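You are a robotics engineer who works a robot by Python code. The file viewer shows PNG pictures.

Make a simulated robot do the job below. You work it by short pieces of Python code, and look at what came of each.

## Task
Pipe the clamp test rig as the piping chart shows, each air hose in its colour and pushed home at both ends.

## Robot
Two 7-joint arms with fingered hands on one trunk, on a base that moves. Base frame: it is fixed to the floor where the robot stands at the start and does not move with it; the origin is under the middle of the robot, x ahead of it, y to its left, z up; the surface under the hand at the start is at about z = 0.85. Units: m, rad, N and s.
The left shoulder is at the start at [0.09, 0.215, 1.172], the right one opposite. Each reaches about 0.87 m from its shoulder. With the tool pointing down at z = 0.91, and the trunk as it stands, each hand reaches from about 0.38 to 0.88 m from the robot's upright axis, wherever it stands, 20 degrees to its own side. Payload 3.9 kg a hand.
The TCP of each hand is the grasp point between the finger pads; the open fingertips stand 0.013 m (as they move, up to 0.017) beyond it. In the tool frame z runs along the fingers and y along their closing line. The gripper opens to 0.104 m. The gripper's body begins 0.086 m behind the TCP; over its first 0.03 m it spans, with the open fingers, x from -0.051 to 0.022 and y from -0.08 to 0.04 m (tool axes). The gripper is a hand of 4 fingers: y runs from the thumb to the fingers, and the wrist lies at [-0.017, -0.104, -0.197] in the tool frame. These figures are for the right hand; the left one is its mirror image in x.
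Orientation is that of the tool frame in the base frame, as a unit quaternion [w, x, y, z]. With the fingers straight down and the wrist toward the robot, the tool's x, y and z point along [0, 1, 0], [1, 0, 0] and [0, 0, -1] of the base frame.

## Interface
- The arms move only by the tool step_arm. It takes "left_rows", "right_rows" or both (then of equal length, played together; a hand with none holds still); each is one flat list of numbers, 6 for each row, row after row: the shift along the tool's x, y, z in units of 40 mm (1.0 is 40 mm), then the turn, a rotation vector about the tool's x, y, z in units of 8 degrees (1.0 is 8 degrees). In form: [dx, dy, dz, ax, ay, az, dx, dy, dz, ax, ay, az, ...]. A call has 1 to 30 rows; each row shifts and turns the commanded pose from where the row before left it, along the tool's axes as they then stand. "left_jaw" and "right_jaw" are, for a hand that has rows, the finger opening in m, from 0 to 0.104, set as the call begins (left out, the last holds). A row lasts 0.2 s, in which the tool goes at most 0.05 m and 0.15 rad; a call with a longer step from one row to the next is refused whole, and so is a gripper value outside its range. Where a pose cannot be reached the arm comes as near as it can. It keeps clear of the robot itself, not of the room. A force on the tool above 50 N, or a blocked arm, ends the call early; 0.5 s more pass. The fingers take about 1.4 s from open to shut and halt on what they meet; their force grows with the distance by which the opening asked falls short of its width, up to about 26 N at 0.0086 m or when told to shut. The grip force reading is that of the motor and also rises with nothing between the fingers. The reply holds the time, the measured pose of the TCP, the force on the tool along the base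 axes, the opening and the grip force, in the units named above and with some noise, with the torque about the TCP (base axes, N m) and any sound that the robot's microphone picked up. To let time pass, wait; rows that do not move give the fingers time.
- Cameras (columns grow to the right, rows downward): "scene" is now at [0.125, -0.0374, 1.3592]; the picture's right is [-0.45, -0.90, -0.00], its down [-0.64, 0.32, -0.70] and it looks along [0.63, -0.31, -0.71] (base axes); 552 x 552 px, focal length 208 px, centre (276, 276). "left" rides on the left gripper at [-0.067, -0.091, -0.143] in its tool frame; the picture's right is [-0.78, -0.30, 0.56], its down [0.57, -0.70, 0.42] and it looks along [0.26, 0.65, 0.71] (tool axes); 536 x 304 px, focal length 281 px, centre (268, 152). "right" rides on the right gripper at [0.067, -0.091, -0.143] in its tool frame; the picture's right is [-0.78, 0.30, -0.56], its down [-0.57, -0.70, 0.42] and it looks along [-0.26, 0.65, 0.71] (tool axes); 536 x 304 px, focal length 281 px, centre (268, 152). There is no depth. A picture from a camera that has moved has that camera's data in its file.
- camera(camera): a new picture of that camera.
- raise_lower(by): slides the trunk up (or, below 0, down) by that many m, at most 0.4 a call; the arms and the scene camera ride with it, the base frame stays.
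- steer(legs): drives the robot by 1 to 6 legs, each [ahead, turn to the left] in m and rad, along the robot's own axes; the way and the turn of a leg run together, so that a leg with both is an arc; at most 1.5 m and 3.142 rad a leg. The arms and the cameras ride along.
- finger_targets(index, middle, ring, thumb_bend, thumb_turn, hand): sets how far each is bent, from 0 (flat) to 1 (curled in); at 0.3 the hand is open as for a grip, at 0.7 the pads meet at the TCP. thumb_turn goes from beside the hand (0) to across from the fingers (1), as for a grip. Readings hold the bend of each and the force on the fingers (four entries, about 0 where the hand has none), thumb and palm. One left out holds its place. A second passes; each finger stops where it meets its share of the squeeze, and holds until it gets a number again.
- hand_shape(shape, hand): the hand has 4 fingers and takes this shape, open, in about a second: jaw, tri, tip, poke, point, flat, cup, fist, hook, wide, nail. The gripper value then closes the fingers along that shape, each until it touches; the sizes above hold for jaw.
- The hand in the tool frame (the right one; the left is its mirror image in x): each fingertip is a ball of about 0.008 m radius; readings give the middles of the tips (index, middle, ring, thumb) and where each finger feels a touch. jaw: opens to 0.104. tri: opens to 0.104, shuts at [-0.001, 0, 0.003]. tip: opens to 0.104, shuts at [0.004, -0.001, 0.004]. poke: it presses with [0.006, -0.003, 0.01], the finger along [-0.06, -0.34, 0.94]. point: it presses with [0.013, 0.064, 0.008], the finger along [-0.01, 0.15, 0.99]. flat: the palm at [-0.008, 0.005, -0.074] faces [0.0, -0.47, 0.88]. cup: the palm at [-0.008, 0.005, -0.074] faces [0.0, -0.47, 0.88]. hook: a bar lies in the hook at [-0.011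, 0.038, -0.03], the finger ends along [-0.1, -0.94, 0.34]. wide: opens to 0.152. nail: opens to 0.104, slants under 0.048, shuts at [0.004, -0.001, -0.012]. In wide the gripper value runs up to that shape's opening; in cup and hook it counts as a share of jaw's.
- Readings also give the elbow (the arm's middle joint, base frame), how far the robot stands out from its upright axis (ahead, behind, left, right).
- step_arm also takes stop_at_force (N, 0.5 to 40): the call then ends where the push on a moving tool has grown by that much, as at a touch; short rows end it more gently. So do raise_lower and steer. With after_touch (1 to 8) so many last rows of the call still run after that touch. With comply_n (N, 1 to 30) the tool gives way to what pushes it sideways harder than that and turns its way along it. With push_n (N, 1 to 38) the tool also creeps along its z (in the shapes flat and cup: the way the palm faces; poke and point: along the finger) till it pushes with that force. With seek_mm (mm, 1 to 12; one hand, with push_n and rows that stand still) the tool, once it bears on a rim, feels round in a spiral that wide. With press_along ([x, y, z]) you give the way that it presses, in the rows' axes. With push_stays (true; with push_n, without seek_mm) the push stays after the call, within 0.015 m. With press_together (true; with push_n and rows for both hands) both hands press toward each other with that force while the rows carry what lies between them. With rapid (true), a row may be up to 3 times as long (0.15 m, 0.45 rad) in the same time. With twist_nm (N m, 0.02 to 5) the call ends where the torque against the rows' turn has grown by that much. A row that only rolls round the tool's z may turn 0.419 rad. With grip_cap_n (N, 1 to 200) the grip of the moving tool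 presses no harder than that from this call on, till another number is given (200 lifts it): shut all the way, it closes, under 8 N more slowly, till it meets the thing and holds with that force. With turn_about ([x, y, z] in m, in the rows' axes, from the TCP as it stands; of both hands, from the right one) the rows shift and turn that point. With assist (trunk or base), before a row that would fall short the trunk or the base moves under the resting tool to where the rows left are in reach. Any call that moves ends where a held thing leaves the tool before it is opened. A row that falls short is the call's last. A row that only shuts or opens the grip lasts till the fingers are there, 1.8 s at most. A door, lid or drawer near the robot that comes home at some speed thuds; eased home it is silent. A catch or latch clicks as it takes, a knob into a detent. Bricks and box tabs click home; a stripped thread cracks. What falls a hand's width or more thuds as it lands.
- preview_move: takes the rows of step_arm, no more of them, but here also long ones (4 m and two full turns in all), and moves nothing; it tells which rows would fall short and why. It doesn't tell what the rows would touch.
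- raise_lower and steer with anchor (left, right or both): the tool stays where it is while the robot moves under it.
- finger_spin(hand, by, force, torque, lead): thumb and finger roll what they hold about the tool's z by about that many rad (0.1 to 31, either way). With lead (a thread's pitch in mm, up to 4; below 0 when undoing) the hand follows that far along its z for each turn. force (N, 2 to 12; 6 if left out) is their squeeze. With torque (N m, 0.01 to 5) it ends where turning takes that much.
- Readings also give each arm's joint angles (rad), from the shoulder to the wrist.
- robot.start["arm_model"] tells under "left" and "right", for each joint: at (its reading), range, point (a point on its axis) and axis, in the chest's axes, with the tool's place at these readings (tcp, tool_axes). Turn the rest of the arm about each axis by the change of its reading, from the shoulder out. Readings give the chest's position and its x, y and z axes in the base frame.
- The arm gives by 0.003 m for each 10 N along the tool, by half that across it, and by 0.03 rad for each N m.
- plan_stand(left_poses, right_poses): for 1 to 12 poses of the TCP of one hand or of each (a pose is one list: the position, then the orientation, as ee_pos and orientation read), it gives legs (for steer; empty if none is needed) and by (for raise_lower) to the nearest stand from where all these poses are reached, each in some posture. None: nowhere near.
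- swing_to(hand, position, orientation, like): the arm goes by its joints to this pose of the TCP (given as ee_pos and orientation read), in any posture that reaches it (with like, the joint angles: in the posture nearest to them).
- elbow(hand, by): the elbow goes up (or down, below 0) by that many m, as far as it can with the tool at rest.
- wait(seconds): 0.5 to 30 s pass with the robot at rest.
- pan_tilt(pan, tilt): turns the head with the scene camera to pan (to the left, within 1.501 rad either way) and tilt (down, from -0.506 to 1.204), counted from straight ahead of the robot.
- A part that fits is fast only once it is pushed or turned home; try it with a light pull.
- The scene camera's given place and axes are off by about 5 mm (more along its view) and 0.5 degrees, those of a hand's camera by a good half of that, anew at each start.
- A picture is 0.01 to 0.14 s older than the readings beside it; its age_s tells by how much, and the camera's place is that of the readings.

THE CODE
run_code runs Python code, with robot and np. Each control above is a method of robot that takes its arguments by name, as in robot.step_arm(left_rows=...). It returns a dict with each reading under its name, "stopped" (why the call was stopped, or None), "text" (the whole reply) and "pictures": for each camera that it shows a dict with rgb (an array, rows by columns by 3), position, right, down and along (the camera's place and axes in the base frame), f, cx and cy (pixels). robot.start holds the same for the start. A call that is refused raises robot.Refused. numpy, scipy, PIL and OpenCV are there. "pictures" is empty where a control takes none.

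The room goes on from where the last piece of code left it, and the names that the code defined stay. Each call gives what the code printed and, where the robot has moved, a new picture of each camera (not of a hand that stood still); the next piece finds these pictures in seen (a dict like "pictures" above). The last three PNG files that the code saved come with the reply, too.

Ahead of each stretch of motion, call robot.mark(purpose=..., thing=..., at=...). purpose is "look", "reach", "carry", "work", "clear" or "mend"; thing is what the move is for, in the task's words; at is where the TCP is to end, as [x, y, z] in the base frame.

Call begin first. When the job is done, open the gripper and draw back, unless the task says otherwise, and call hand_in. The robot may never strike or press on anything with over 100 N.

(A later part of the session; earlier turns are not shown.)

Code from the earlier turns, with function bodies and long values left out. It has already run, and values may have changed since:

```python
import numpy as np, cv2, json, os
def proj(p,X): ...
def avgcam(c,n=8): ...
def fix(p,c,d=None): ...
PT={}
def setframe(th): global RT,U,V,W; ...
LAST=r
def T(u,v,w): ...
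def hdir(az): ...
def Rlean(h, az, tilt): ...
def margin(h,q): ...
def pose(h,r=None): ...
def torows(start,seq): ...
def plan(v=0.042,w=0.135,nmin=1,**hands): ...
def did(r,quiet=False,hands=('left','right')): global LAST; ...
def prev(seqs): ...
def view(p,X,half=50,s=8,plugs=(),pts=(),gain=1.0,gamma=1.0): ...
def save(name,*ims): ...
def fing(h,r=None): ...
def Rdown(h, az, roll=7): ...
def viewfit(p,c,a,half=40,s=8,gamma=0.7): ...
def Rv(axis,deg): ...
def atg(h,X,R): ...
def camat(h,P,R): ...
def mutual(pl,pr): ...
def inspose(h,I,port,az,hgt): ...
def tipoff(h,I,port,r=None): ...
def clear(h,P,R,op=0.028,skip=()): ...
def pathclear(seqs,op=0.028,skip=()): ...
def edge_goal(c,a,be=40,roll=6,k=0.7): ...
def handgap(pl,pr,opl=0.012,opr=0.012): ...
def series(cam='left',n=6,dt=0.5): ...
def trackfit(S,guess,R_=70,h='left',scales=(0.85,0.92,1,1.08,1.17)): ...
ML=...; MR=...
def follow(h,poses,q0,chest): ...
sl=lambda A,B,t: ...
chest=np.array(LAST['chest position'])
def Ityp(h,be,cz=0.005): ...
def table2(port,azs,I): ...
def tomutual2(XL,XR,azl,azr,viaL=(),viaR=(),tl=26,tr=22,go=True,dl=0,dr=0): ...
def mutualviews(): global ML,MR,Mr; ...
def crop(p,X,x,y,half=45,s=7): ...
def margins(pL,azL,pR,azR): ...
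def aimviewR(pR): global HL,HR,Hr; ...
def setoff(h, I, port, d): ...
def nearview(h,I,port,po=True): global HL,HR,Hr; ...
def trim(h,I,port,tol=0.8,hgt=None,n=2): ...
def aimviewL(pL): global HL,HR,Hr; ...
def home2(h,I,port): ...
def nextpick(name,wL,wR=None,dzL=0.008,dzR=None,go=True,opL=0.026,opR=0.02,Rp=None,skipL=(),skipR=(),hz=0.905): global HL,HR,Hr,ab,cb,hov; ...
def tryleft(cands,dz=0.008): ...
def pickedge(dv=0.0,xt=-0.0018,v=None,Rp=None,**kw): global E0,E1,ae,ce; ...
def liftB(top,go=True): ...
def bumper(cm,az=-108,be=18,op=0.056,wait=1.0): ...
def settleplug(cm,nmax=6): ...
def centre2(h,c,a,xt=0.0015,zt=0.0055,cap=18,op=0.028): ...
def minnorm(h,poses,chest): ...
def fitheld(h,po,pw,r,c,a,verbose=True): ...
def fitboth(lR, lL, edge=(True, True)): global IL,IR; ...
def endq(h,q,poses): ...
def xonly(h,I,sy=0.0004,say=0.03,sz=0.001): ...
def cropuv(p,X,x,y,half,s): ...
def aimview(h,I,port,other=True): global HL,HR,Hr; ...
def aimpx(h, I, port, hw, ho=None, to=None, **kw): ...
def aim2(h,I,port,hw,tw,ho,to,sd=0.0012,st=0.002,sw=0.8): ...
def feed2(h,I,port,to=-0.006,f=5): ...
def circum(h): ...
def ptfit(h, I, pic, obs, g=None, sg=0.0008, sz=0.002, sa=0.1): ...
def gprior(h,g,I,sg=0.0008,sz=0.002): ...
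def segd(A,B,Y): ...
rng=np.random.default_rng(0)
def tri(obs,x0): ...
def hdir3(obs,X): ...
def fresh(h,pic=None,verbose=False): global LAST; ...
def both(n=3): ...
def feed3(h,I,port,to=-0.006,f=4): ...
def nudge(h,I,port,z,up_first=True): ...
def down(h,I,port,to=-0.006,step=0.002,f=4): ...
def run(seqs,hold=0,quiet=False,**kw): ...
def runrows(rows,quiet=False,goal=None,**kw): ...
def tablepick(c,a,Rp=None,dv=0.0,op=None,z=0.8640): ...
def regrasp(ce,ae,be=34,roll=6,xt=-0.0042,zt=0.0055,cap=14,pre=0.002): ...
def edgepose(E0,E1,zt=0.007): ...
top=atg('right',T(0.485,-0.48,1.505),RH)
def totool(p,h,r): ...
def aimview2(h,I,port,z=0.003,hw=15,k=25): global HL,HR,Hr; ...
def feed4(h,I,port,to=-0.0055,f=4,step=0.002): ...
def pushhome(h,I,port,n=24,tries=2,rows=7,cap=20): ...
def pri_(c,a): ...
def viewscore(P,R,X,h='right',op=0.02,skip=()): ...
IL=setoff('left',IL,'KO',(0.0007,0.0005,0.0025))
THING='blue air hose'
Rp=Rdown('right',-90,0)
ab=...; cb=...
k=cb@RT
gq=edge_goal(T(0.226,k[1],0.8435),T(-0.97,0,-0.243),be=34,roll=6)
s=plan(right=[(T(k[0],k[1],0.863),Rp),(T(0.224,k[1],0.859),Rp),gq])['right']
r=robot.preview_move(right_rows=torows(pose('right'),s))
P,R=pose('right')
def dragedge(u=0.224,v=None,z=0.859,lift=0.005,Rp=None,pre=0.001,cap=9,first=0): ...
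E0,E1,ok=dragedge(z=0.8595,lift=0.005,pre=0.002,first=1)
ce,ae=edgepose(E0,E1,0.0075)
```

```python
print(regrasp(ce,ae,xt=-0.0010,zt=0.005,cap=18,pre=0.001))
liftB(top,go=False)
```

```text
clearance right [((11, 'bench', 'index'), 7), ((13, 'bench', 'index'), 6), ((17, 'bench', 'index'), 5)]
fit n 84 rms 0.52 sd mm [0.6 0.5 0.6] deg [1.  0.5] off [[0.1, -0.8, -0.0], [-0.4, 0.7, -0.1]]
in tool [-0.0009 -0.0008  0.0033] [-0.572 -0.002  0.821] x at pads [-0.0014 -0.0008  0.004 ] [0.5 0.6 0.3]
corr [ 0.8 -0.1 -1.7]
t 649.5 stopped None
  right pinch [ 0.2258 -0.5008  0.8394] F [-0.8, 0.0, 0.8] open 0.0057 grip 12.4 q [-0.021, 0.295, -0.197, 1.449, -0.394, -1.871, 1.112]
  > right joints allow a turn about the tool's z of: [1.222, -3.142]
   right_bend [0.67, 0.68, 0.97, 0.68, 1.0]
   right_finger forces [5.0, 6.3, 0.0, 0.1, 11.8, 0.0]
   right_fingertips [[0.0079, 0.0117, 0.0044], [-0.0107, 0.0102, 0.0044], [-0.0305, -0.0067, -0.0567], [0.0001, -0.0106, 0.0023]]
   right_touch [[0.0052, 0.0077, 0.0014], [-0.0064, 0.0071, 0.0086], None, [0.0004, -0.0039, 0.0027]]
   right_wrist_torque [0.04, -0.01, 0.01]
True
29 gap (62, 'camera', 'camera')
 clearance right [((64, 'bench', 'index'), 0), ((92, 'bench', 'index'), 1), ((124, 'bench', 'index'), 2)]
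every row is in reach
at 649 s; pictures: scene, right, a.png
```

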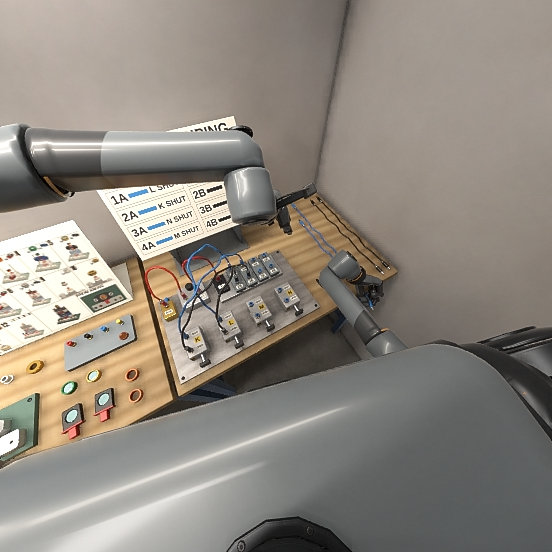

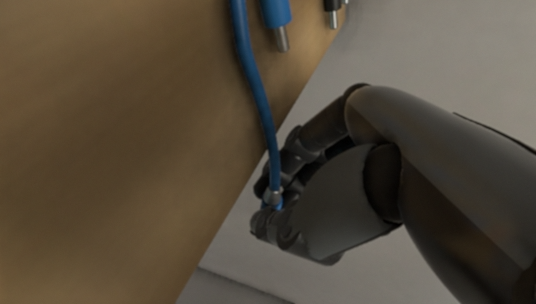

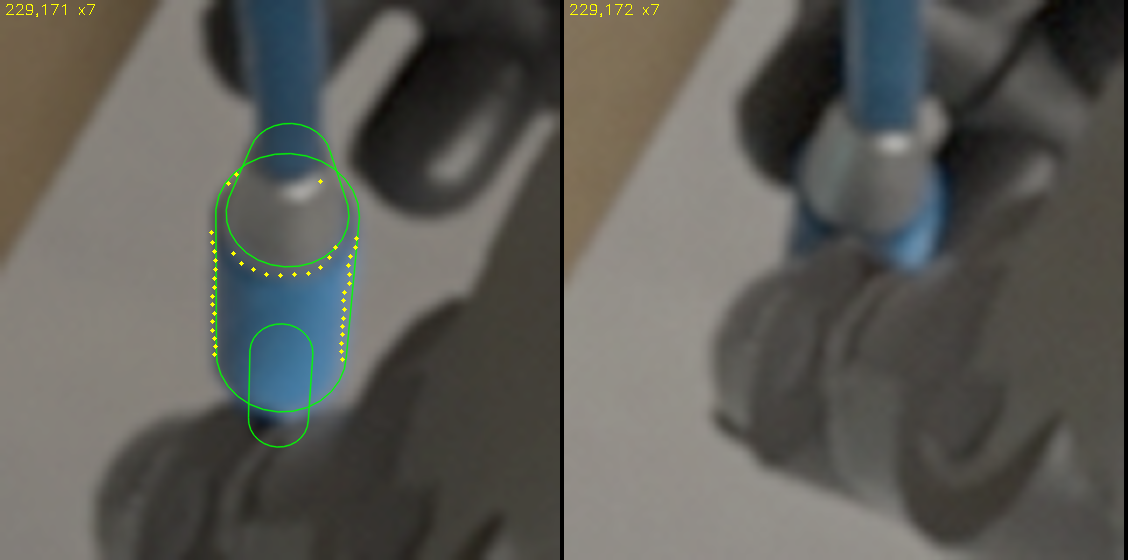

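```python
if liftB(top):
    S=series(n=4);tr=trackfit(S,T(0.46,-0.35,1.15))
    save('a.png',*[viewfit(p,c,a,50,3) for p,(t,c,a,sc) in zip(S,tr)]);fing('right')
```

```text
29 gap (62, 'camera', 'camera')
 clearance right [((64, 'bench', 'index'), 0), ((92, 'bench', 'index'), 1), ((124, 'bench', 'index'), 2)]
every row is in reach
t 655.8 stopped None
  right pinch [ 0.4854 -0.4721  1.5051] F [0.1, 0.5, -0.1] open 0.0043 grip 12.8 q [1.056, 0.934, -0.03, 1.944, 0.663, -1.808, 0.103]
  > right joints allow a turn about the tool's z of: [0.873, -3.142]
  err right [-1.1  2.5  1.7] mm 0.5 deg
   right_bend [0.68, 0.69, 1.0, 0.69, 1.0]
   right_finger forces [7.0, 8.2, 0.0, 0.0, 12.5, 0.0]
   right_fingertips [[0.0074, 0.0113, 0.0045], [-0.0111, 0.0086, 0.0042], [-0.0306, -0.0047, -0.0645], [0.0007, -0.0113, 0.0034]]
   right_touch [[0.0056, 0.0078, 0.0015], [-0.0072, 0.0065, 0.0075], None, [-0.0011, -0.0055, 0.0031]]
   right_wrist_torque [-0.04, -0.03, 0.01]
656.36 [ 0.4666 -0.3602  1.1284] [-0.03  0.   -1.  ] 1.09
656.85 [ 0.4681 -0.3308  1.1388] [-0.01  0.05 -1.  ] 1.16
657.37 [ 0.4821 -0.3558  1.1324] [ 0.02 -0.01 -1.  ] 1.1
657.96 [ 0.4567 -0.336   1.1386] [-0.04  0.04 -1.  ] 1.17
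   right_bend [0.68, 0.69, 1.0, 0.69, 1.0]
   right_finger forces [6.0, 7.9, 0.1, 0.1, 11.8, 0.0]
   right_fingertips [[0.0074, 0.0113, 0.0045], [-0.0111, 0.0086, 0.0042], [-0.0306, -0.0047, -0.0645], [0.0007, -0.0113, 0.0034]]
   right_touch [[0.0042, 0.0067, 0.0017], [-0.0069, 0.0062, 0.008], None, [-0.0012, -0.0052, 0.0039]]
   right_wrist_torque [-0.06, -0.01, 0.01]
at 658 s; pictures: scene, right, a.png
```

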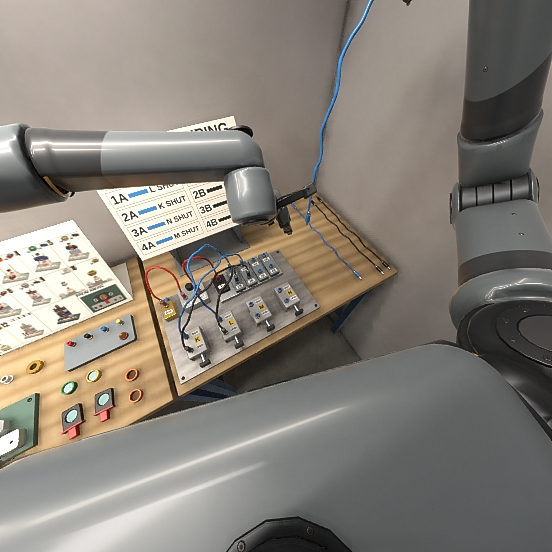

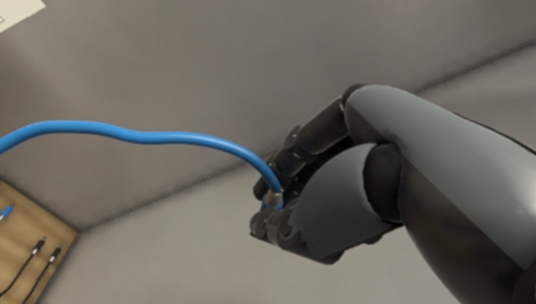

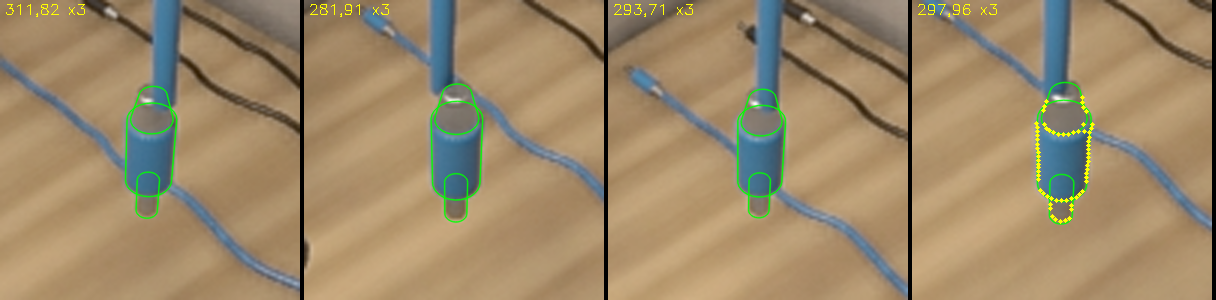

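```python
cm=T(0.468,-0.346,1.1352)
res=bumper(cm,be=16);fing('right')
if res is not None: print(centre2('left',*res,xt=0.002))
```

```text
every row is in reach
plug [ 0.4694 -0.3511  1.1354] 1.1 in tool [-0.0023  0.0029  0.0072] [0.27 0.   0.96]
plug [ 0.468  -0.3469  1.1355] 1.13 in tool [0.0012 0.0004 0.0061] [ 0.28 -0.01  0.96]
plug [ 0.4727 -0.3483  1.1351] 1.08 in tool [0.0014 0.0052 0.0064] [ 0.29 -0.    0.96]
   right_bend [0.68, 0.69, 1.0, 0.69, 1.0]
   right_finger forces [6.2, 7.1, 0.0, 0.0, 11.6, 0.1]
   right_fingertips [[0.0074, 0.0113, 0.0045], [-0.0111, 0.0086, 0.0042], [-0.0306, -0.0047, -0.0645], [0.0007, -0.0107, 0.003]]
   right_touch [[0.0051, 0.0074, 0.001], [-0.0065, 0.0052, 0.0086], None, [-0.0011, -0.0048, 0.004]]
   right_wrist_torque [-0.06, 0.01, -0.01]
corr [-1.2  3.3  0.8]
t 668.4 stopped None
  left pinch [ 0.4683 -0.352   1.1377] F [-0.2, -0.2, 0.7] open 0.0056 grip 0.0 q [1.691, 0.351, -1.454, 1.346, -2.021, 1.045, -1.576]
  > left joints allow a turn about the tool's z of: [0.873, -1.222]
   left_bend [0.68, 0.68, 0.95, 0.66, 1.0]
   left_finger forces [0.3, 0.4, 0.1, 0.0, 0.7, 0.0]
   left_fingertips [[-0.0081, 0.0092, 0.0039], [0.0105, 0.0103, 0.0044], [0.0302, -0.007, -0.0534], [-0.0002, -0.0148, 0.0036]]
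   left_touch [[-0.0028, 0.0045, 0.0031], [0.0065, 0.005, 0.0063], None, [0.0005, -0.0073, 0.003]]
   left_wrist_torque [-0.01, 0.01, -0.03]
True
at 668 s; pictures: scene, left, b.png, a.png
```

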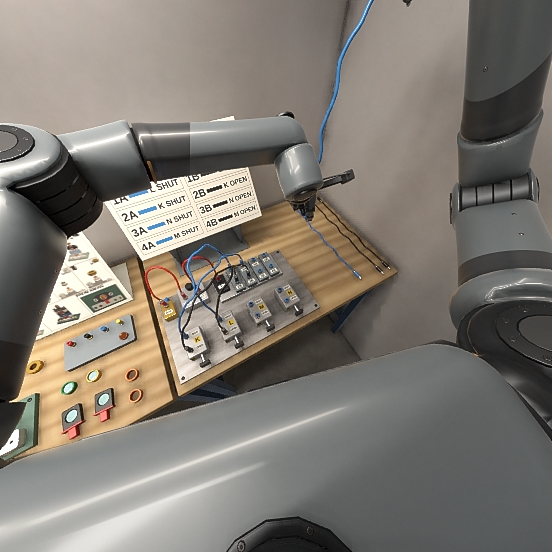

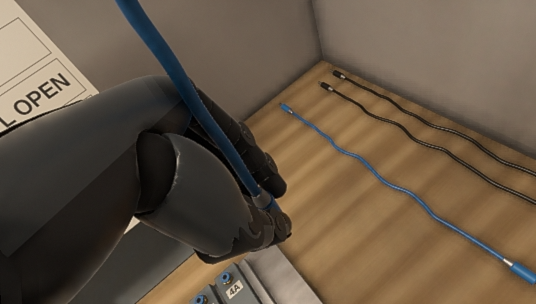

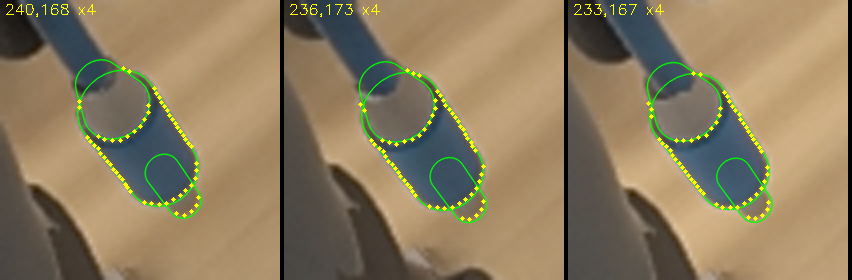

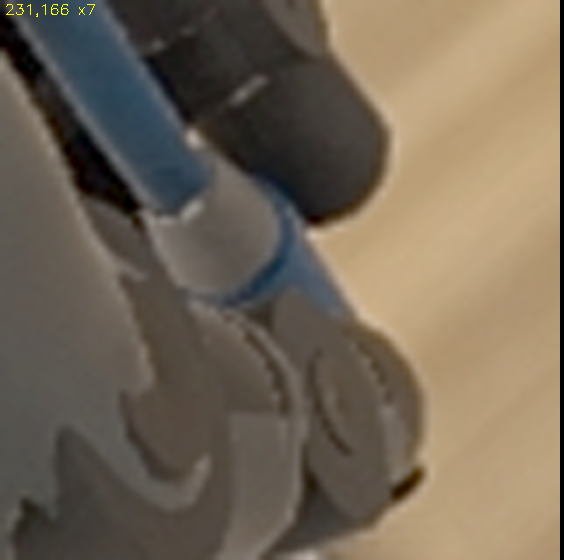

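```python
did(robot.step_arm(left_rows=[0.]*6*2,left_jaw=0.0,grip_cap_n=18),hands=('left',));fing('left');HL,HR,Hr=both(1)
ILg=Ityp('left',15);qL=np.array(LAST['left_joint angles']);qR=np.array(LAST['right_joint angles'])
for az in(-60,-75,-90,-105,-120):
    ps=[inspose('left',ILg,'NS',az,z) for z in(0.04,-0.02)];p0,R0=pose('left')
    path=[(p0+(ps[0][0]-p0)*t,sl(R0,ps[0][1],t)) for t in np.linspace(0.1,1,10)]+[ps[1]]
    q,m=endq('left',qL,path);qs=follow('left',path,qL,chest)
    print(az,round(m,2),q.round(2),round(float(margin('left',qs[-1])),2),clear('left',*ps[1],0.022,('NS',)),'3A in cam',proj(camat('left',*ps[1]),PT['3A']).round())
```

```text
t 672.4 stopped None
  left pinch [ 0.4672 -0.3527  1.1383] F [-0.1, 0.0, 0.5] open 0.0034 grip 12.7 q [1.693, 0.351, -1.452, 1.344, -2.019, 1.045, -1.578]
  > left joints allow a turn about the tool's z of: [0.873, -1.222]
   left_bend [0.7, 0.69, 1.0, 0.67, 1.0]
   left_finger forces [6.4, 8.5, 0.1, 0.1, 12.1, 0.0]
   left_fingertips [[-0.0067, 0.0073, 0.004], [0.0116, 0.0093, 0.0037], [0.0301, -0.0041, -0.0637], [-0.0001, -0.0122, 0.0022]]
   left_touch [[-0.003, 0.0042, 0.0026], [0.0067, 0.0045, 0.0046], None, [0.0012, -0.0057, 0.003]]
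   left_wrist_torque [-0.02, 0.0, -0.01]
-60 0.43 [ 1.42  0.11 -1.74  1.4  -2.3   1.5  -0.48] 0.5 [(8, 'N', 'middle'), (17, 'NO', 'thumb'), (43, 'M', 'middle')] 3A in cam [281.  57.]
-75 0.46 [ 1.43  0.2  -1.76  1.53 -2.41  1.37 -0.63] 0.54 [(7, 'N', 'middle'), (14, 'NO', 'thumb'), (45, 'M', 'ring')] 3A in cam [241.  71.]
-90 0.36 [ 1.42  0.3  -1.77  1.63 -2.51  1.22 -0.8 ] 0.53 [(7, 'N', 'middle'), (12, 'NO', 'thumb'), (46, 'M', 'ring')] 3A in cam [205.  90.]
-105 0.28 [ 1.4   0.4  -1.76  1.69 -2.58  1.03 -1.02] 0.45 [(7, 'N', 'middle'), (12, 'NO', 'thumb'), (47, 'plate', 'middle')] 3A in cam [171. 115.]
-120 0.28 [ 1.36  0.5  -1.74  1.7  -2.58  0.82 -1.3 ] 0.31 [(7, 'N', 'middle'), (15, 'NO', 'thumb'), (47, '1B-LO', 'wrist')] 3A in cam [140. 146.]
at 672 s; pictures: scene
```

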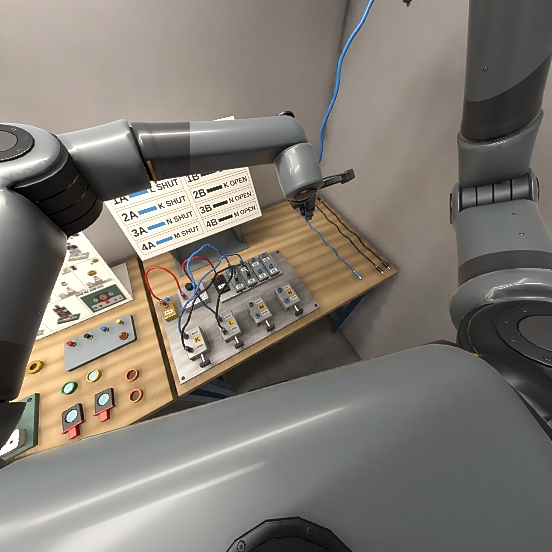

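```python
for azl,XR,azr in((-105,(0.455,-0.345,0.97),120),(-112,(0.45,-0.345,0.975),122),(-112,(0.46,-0.335,0.975),128),(-105,(0.465,-0.335,0.97),130)):
    pl=atg('left',T(0.398,-0.222,0.972),Rlean('left',azl,17));pr=atg('right',T(*XR),Rlean('right',azr,22))
    print(azl,XR,azr,handgap(pl,pr),clear('right',*pr)[0]);mutual(pl,pr);cam=camat('right',*pr);d=(cam['position']-PT['NS'])@RT
    print('NS in right cam',proj(cam,PT['NS']).round(),np.linalg.norm(d).round(3),np.rad2deg(np.arcsin(d[2]/np.linalg.norm(d))).round(),np.rad2deg(np.arctan2(d[1],d[0])).round())
```

```text
-105 (0.455, -0.345, 0.97) 120 (90, 'index', 'index') (88, 'manifold', 'index')
left cam sees [352.  91.] dist 0.258 from (tool of other) [ 0.89 -0.26 -0.38]
right cam sees [ 96. 145.] dist 0.235 from (tool of other) [-0.85  0.06 -0.53]
cam gap 0.173
NS in right cam [112. 167.] 0.27 53.0 -101.0
-112 (0.45, -0.345, 0.975) 122 (85, 'index', 'index') (93, 'manifold', 'index')
left cam sees [339.  87.] dist 0.257 from (tool of other) [ 0.92 -0.19 -0.35]
right cam sees [109. 143.] dist 0.241 from (tool of other) [-0.83  0.13 -0.54]
cam gap 0.185
NS in right cam [124. 164.] 0.276 53.0 -102.0
-112 (0.46, -0.335, 0.975) 128 (80, 'index', 'index') (86, 'manifold', 'index')
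left cam sees [323.  90.] dist 0.257 from (tool of other) [ 0.92 -0.16 -0.35]
right cam sees [113. 145.] dist 0.239 from (tool of other) [-0.81  0.19 -0.55]
cam gap 0.189
NS in right cam [128. 167.] 0.274 54.0 -97.0
-105 (0.465, -0.335, 0.97) 130 (84, 'index', 'index') (81, 'manifold', 'index')
left cam sees [337.  93.] dist 0.259 from (tool of other) [ 0.91 -0.18 -0.37]
right cam sees [110. 139.] dist 0.236 from (tool of other) [-0.84  0.14 -0.53]
cam gap 0.184
NS in right cam [125. 162.] 0.271 53.0 -95.0
at 672 s; pictures: none, as the robot has not moved
```

```python
azl=-108;pl=atg('left',T(0.398,-0.222,0.962),Rlean('left',azl,17));camL=camat('left',*pl)
X=[PT['NS'],PT['NS']+0.07*W];cands=[];qR=np.array(LAST['right_joint angles'])
for i in range(30000):
    az=rng.uniform(105,140);ti=rng.uniform(15,40);ro=rng.uniform(-32,0)
    R=Rv(hdir(az),ro)@Rlean('right',az,ti);P=T(rng.uniform(0.42,0.52),rng.uniform(-0.42,-0.3),rng.uniform(0.93,1.0))
    o=camat('right',P,R)['position'];d=(o-PT['NS'])@RT;dist=np.linalg.norm(d);el=np.rad2deg(np.arcsin(d[2]/dist));a_=np.rad2deg(np.arctan2(d[1],d[0]))
    if dist>0.3 or el>31: continue
    s=viewscore(P,R,X)
    if s is None or s[0]<0.012 or min(u[0] for u in s[2])<40: continue
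    Xr=[P+R@[0,0,0.03],P+R@[0,0,-0.02]];s2=viewscore(*pl,Xr,h='left')
    if s2 is None or s2[0]<0.012 or min(u[1] for u in s2[2])<25: continue
    e=camL['position']-Xr[0];dl=np.linalg.norm(e);e=R.T@e/dl
    if abs(e[2])>0.55 or e[0]<0.8: continue
    if clear('right',P,R)[0][0]<45 or handgap(pl,(P,R))[0]<55: continue
    cands.append((dist+dl+0.002*abs(ro),az,ti,ro,P,R,el,a_,e,dist,dl,s[2][0],s2[2][0]))
cands.sort(key=lambda c:c[0]);print(len(cands))
for c_ in cands[:10]: print(np.round(c_[1:4]),(c_[4]@RT).round(3),round(c_[6]),round(c_[7]),c_[8].round(2),np.round(c_[9:11],3),c_[11].round(),c_[12].round(),handgap(pl,c_[4:6]))
```

```text
1369
[119.  29. -29.] [ 0.444 -0.309  0.93 ] 30 -118 [ 0.86  0.09 -0.5 ] [0.22  0.265] [139. 181.] [314. 150.] (61, 'index', 'index')
[113.  32. -30.] [ 0.438 -0.315  0.943] 31 -121 [ 0.89  0.07 -0.46] [0.23  0.254] [134. 201.] [319. 139.] (61, 'index', 'index')
[110.  37. -31.] [ 0.456 -0.313  0.939] 30 -116 [ 0.91 -0.   -0.42] [0.22  0.265] [112. 216.] [303. 134.] (69, 'index', 'index')
[111.  28. -32.] [ 0.461 -0.314  0.93 ] 30 -120 [ 0.84  0.02 -0.54] [0.205 0.278] [ 93. 191.] [303. 134.] (76, 'index', 'index')
[123.  23. -30.] [ 0.428 -0.313  0.932] 28 -123 [ 0.81  0.2  -0.55] [0.229 0.259] [158. 166.] [329. 154.] (56, 'index', 'index')
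[125.  34. -26.] [ 0.43  -0.317  0.939] 30 -113 [ 0.92  0.16 -0.36] [0.248 0.25 ] [167. 184.] [331. 149.] (58, 'index', 'index')
[109.  37. -29.] [ 0.442 -0.322  0.941] 30 -119 [ 0.92  0.02 -0.39] [0.234 0.258] [125. 207.] [321. 135.] (69, 'index', 'index')
[109.  40. -29.] [ 0.471 -0.314  0.936] 31 -111 [ 0.92 -0.07 -0.38] [0.217 0.275] [ 89. 227.] [295. 128.] (80, 'index', 'index')
[124.  26. -30.] [ 0.463 -0.311  0.935] 31 -112 [ 0.86  0.1  -0.49] [0.218 0.273] [113. 181.] [301. 135.] (70, 'index', 'index')
[124.  27. -31.] [ 0.445 -0.31   0.932] 28 -116 [ 0.86  0.17 -0.48] [0.225 0.264] [142. 177.] [313. 147.] (60, 'index', 'index')
at 672 s; pictures: none, as the robot has not moved
```

```python
def tomutual3(pl,pr,viaL=(),viaR=(),go=True,dl=0,dr=0):
    def via(h,pts,goal):
        R0=pose(h)[1];return [(X,sl(R0,goal[1],t)) for X,t in pts]+[goal]
    wl,wr=via('left',viaL,pl),via('right',viaR,pr)
    n=max(len(plan(left=wl)['left'])+dl,len(plan(right=wr)['right'])+dr)
    sq={'left':[pose('left')]*dl+plan(left=wl,nmin=n-dl)['left'],'right':[pose('right')]*dr+plan(right=wr,nmin=n-dr)['right']}
    pathclear(sq,0.012);print('gap',min(handgap(a,b) for a,b in zip(sq['left'],sq['right'])),'span',np.round([np.linalg.norm(a[0]-b[0]) for a,b in zip(sq['left'],sq['right'])][::2],2));mutual(pl,pr)
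    r=robot.preview_move(**{h+'_rows':torows(pose(h),s) for h,s in sq.items()});print(n,r['text'].split('\n')[0])
    for h in sq:
        q,m=endq(h,np.array(LAST[h+'_joint angles']),sq[h]);print(h,'margin',round(m,2),q.round(2))
    if go and 'every row' in r['text']:
        robot.mark(purpose="carry",thing=THING,at=[float(x) for x in pl[0]])
        run(sq,left_jaw=0.0,right_jaw=0.0,grip_cap_n=18);fing('left');fing('right');mutualviews();return True
plm=atg('left',T(0.398,-0.222,0.966),Rlean('left',-108,17));prm=(T(0.448,-0.325,0.943),Rv(hdir(118),-27)@Rlean('right',118,32))
args=dict(viaL=[(T(0.43,-0.25,1.10),0.4)],viaR=[(T(0.495,-0.44,1.27),0.45),(T(0.475,-0.37,1.04),0.85)],dl=2)
tomutual3(plm,prm,go=False,**args)
```

```text
clearance left [((41, 'NS', 'middle'), 16), ((47, 'NS', 'middle'), 15), ((60, 'NS', 'middle'), 14)]
 clearance right [((63, 'plate', 'thumb'), 16), ((75, 'N', 'thumb'), 15), ((99, 'N', 'thumb'), 14)]
gap (73, 'index', 'index') span [0.38 0.31 0.26 0.23 0.2  0.18 0.15 0.13 0.12]
left cam sees [326. 127.] dist 0.264 from (tool of other) [ 0.92  0.06 -0.38]
right cam sees [118. 156.] dist 0.217 from (tool of other) [-0.99 -0.07 -0.15]
cam gap 0.212
17 every row is in reach
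left margin 0.33 [ 1.44  0.51 -1.69  1.81 -2.53  1.02 -1.09]
right margin 0.22 [ 0.15  0.27  0.21  1.5   1.44 -1.45 -0.87]
at 675 s; pictures: scene
```

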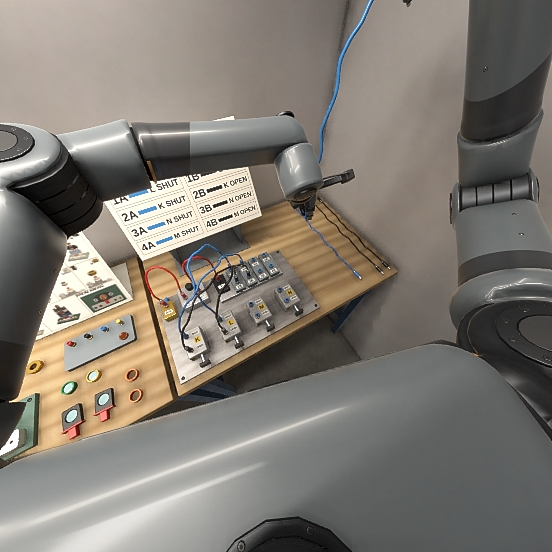

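```python
wz=(prm[0]+prm[1]@np.array([-0.017,-0.104,-0.197]))@RT;print('wrist',wz.round(3))
if wz[2]>0.99: print(tomutual3(plm,prm,go=True,**args))
```

```text
wrist [ 0.359 -0.507  1.037]
 clearance left [((41, 'NS', 'middle'), 16), ((47, 'NS', 'middle'), 15), ((60, 'NS', 'middle'), 14)]
 clearance right [((63, 'plate', 'thumb'), 16), ((75, 'N', 'thumb'), 15), ((99, 'N', 'thumb'), 14)]
gap (73, 'index', 'index') span [0.38 0.31 0.26 0.23 0.2  0.18 0.15 0.13 0.12]
left cam sees [326. 127.] dist 0.264 from (tool of other) [ 0.92  0.06 -0.38]
right cam sees [118. 156.] dist 0.217 from (tool of other) [-0.99 -0.07 -0.15]
cam gap 0.212
17 every row is in reach
left margin 0.33 [ 1.44  0.51 -1.69  1.81 -2.53  1.02 -1.09]
right margin 0.22 [ 0.15  0.27  0.21  1.5   1.44 -1.45 -0.87]
t 681.9 stopped None
  left pinch [ 0.3983 -0.2271  0.9663] F [-0.7, -0.2, -0.7] open 0.0033 grip 12.1 q [1.436, 0.501, -1.696, 1.813, -2.536, 1.038, -1.077]
  right pinch [ 0.4464 -0.3173  0.942 ] F [0.6, -0.6, 0.0] open 0.0051 grip 12.4 q [0.133, 0.255, 0.216, 1.52, 1.44, -1.454, -0.864]
  > left joints allow a turn about the tool's z of: [2.967, -5.76]
  > right joints allow a turn about the tool's z of: [2.443, -2.269]
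  err left [ 0.6 -0.6 -3.7] mm 0.44 deg
  err right [1.4 4.5 0.8] mm 0.47 deg
   left_bend [0.71, 0.69, 1.0, 0.67, 1.0]
   left_finger forces [5.8, 10.7, 0.0, 0.0, 11.3, 0.0]
   left_fingertips [[-0.0073, 0.0042, 0.003], [0.0116, 0.0093, 0.0037], [0.0301, -0.0041, -0.0637], [-0.0004, -0.0116, 0.0031]]
   left_touch [[-0.0015, 0.0036, 0.002], [0.0076, 0.0046, 0.0038], None, [0.0018, -0.0064, 0.0029]]
   left_wrist_torque [-0.01, -0.01, 0.0]
   right_bend [0.7, 0.69, 1.0, 0.68, 1.0]
   right_finger forces [5.3, 7.0, 0.1, 0.0, 11.4, 0.1]
   right_fingertips [[0.0083, 0.0109, 0.0031], [-0.0111, 0.0086, 0.0042], [-0.0306, -0.0047, -0.0645], [-0.0013, -0.0105, 0.0023]]
   right_touch [[0.0033, 0.0058, 0.0013], [-0.0075, 0.0051, 0.0071], None, [-0.0015, -0.0056, 0.0026]]
   right_wrist_torque [-0.01, 0.0, -0.01]
True
at 682 s; pictures: scene, right, left, a.png, b.png
```

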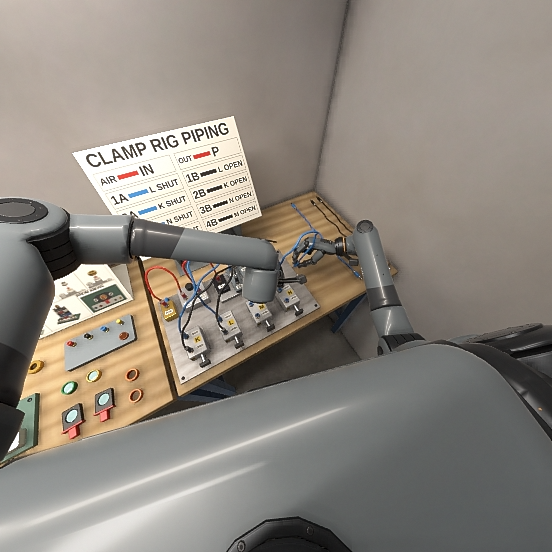

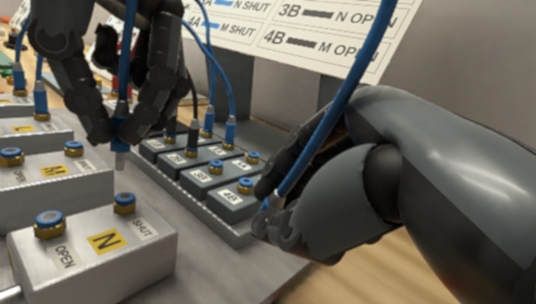

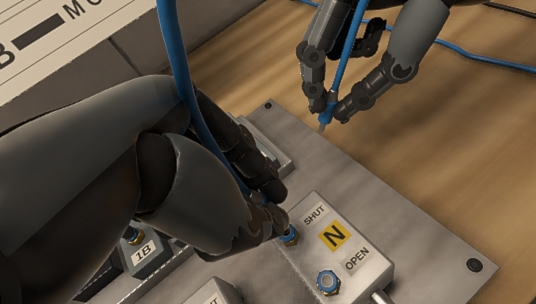

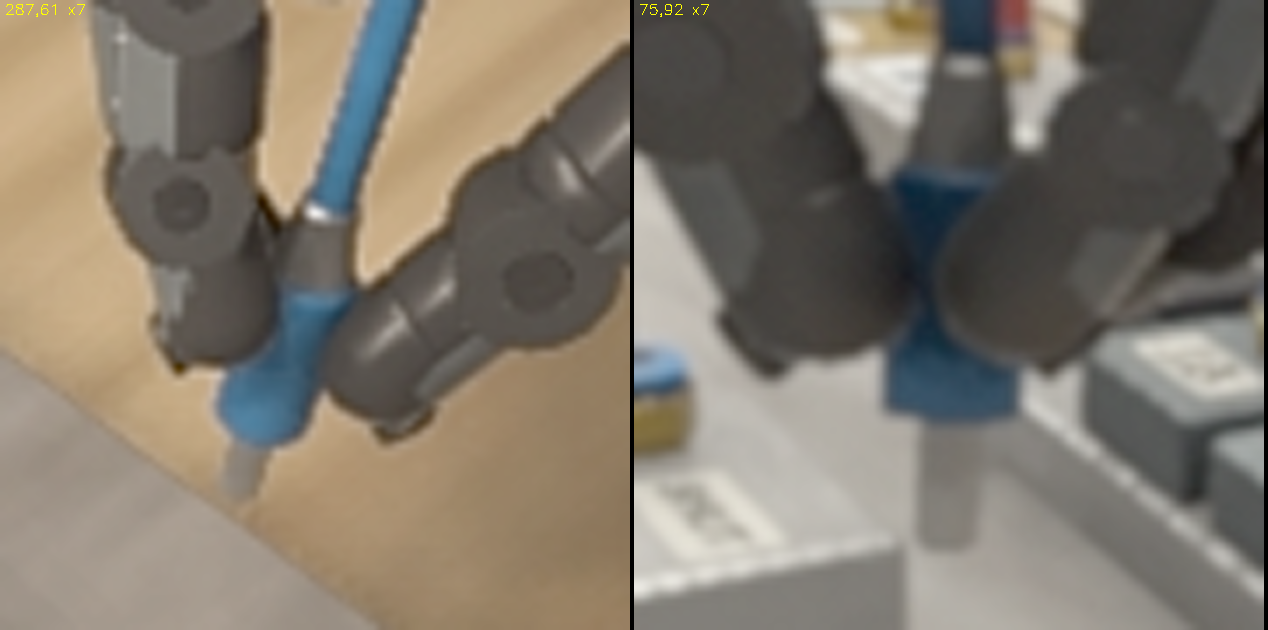

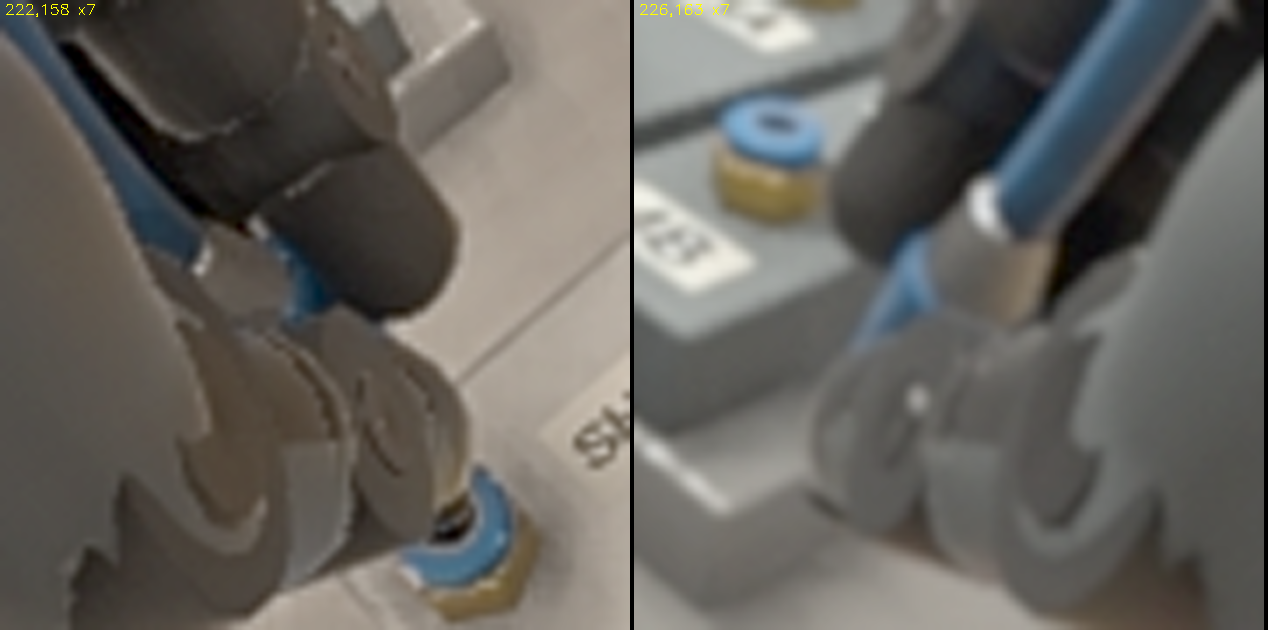

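```python
fitboth(((238,490),(332,205),(315,293),(1020,205)),((947,545),(963,58),(955,172),(185,245)))
print(circum('left'),tipoff('left',IL,'NS'))
save('c.png',view(ML,PT['NS'],15,20,pts=[PT['NS']],gamma=0.7),view(MR,PT['NS'],15,20,pts=[PT['NS']],gamma=0.7))
```

```text
lm res [ 0.2 -0.2 -1.8 -1.8 -2.3  2.3 -0.3  0.4 -0.4 -0.1  0.3 -0.6  0.9  0.5 -2.4]
right lm (array([-0.0012,  0.0005,  0.0075]), array([-0.2685, -0.1691,  0.9483])) tip [-0.008  -0.0038  0.0317]
fit n 62 rms 0.52 sd mm [0.5 0.3 0.5] deg [0.4 0.6] off [[0.3, 0.7, -0.1], [0.5, -0.5, -0.1]]
right (array([-0.0014,  0.0005,  0.0075]), array([-0.3021, -0.1422,  0.9426])) tip [-0.0091 -0.0031  0.0315]
lm res [ 0.  -0.9 -0.7  2.5 -0.2 -0.5 -0.2  0.3  0.8  0.1  0.4 -0.5  0.5  0.2 -1.2]
left lm (array([0.0021, 0.0001, 0.0016]), array([ 0.077 , -0.0455,  0.996 ])) tip [ 0.004  -0.0011  0.027 ]
fit n 56 rms 0.53 sd mm [0.3 0.4 0.4] deg [1.  0.6] off [[-0.0, 0.0, -0.3], [0.0, -0.1, 0.0]]
left (array([0.0022, 0.0005, 0.0018]), array([ 0.0402, -0.0662,  0.997 ])) tip [ 0.0032 -0.0011  0.0272]
(array([ 0.0035, -0.0003,  0.0029]), np.float64(0.006356431104689214)) [-5.7 -5.  27. ]
at 682 s; pictures: a.png, b.png, c.png
```

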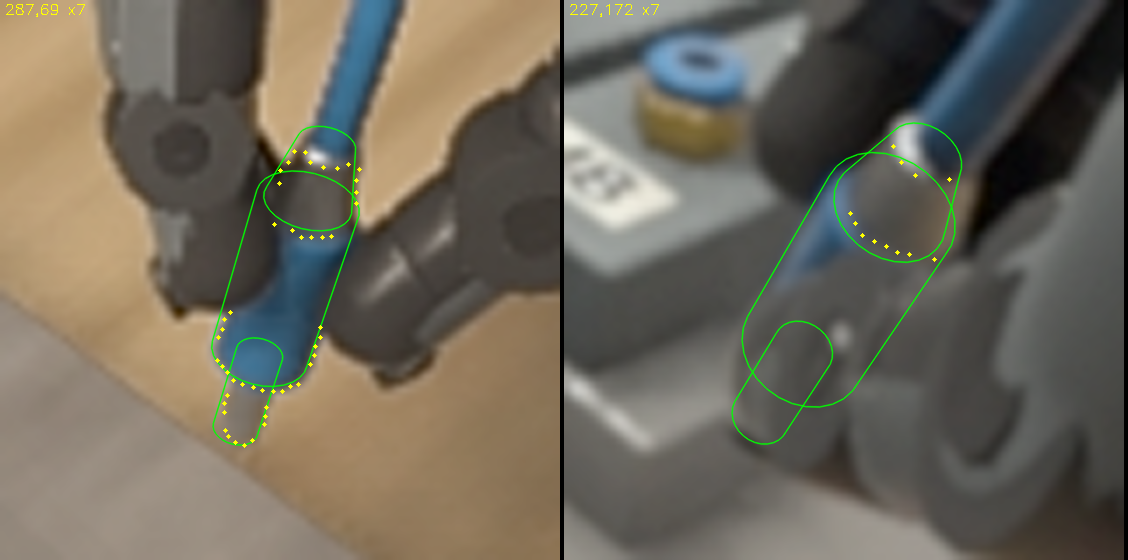

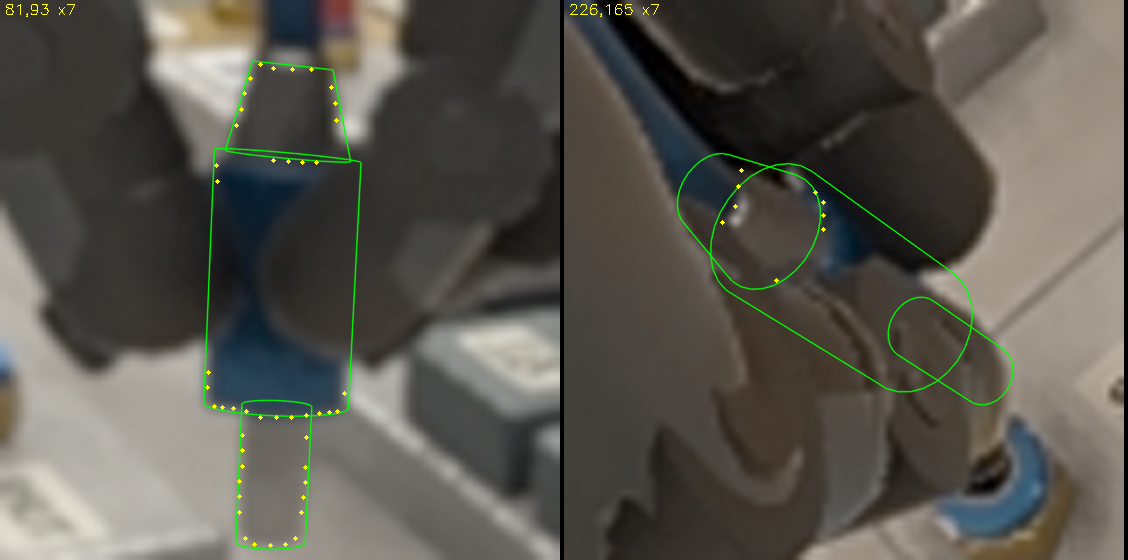

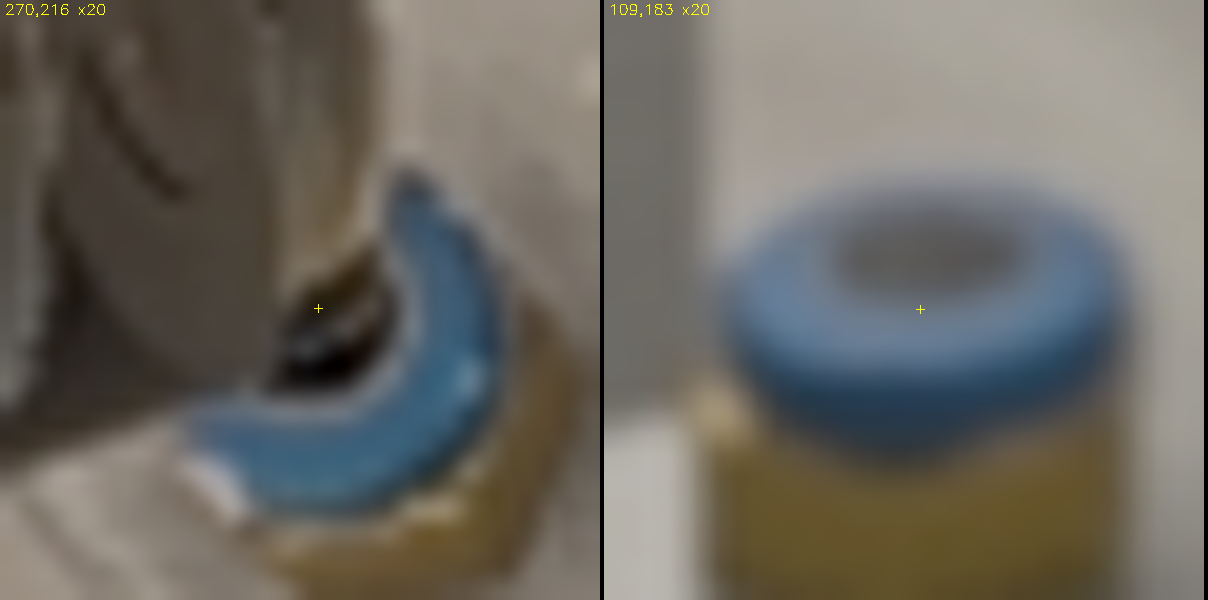

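```python
Q,res_=tri([(ML,np.array([270+318/20,216+316/20])),(MR,np.array([109+(925-604)/20,183+255/20]))],PT['NS']);print(((Q-PT['NS'])@RT*1e3).round(1),res_)
PT['NO']=PT['NO']+(Q-PT['NS']);PT['NS']=Q
at_=np.array([0.055,-0.062,1]);at_/=np.linalg.norm(at_);IL=(np.array([0.0025,0.0003,0.0018]),at_)
pl=inspose('left',IL,'NS',-104,0.0045)
sq=plan(left=[pl],v=0.012,w=0.09);q,m=endq('left',np.array(LAST['left_joint angles']),sq['left']+[inspose('left',IL,'NS',-104,-0.02)]);print(m,q.round(2),handgap(pl,pose('right')))
r=prev(sq)
if 'every row' in r['text']:
    robot.mark(purpose="carry",thing=THING,at=[float(x) for x in pl[0]])
    run(sq);fing('left');aimview2('left',IL,'NS',hw=18,k=20)
```

```text
[-0.3  0.2  1.9] [-0.6 -0.8 -0.7  0.5]
0.33380144708862813 [ 1.42  0.26 -1.76  1.59 -2.51  1.24 -1.13] (61, 'index', 'index')
5 rows: every row is in reach
left fingertips at the last pose, as now bent (base frame): [[0.451, -0.119, 0.945], [0.455, -0.101, 0.946], [0.437, -0.078, 1.01], [0.434, -0.112, 0.945]]
t 686.4 stopped None
  left pinch [ 0.4002 -0.2279  0.9451] F [-0.4, -0.1, -0.5] open 0.0026 grip 16.4 q [1.471, 0.291, -1.728, 1.649, -2.463, 1.283, -1.147]
  > left joints allow a turn about the tool's z of: [2.618, -5.411]
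  err left [1.  1.  3.3] mm 0.4 deg
   left_bend [0.71, 0.69, 1.0, 0.68, 1.0]
   left_finger forces [6.1, 12.7, 0.1, 0.1, 13.7, 0.0]
   left_fingertips [[-0.0065, 0.0052, 0.0044], [0.0116, 0.0093, 0.0037], [0.0301, -0.0041, -0.0637], [0.0002, -0.0108, 0.0032]]
   left_touch [[-0.0024, 0.0037, 0.0027], [0.0078, 0.0047, 0.0034], None, [0.0018, -0.006, 0.0026]]
   left_wrist_torque [-0.02, -0.02, -0.03]
tipoff [1.  1.1 7.8] a [ 0.    0.01 -1.  ]
own port at [379. 376.] model tip at [226. 301.] crop px/mm u,v,z [[-15.0, -20.0], [-20.0, 19.0], [-13.0, -9.0]]
other port at [363. 361.] model tip at [379. 146.] crop px/mm u,v,z [[28.0, -8.0], [-12.0, -13.0], [0.0, -23.0]]
at 686 s; pictures: scene, left, a.png, b.png
```

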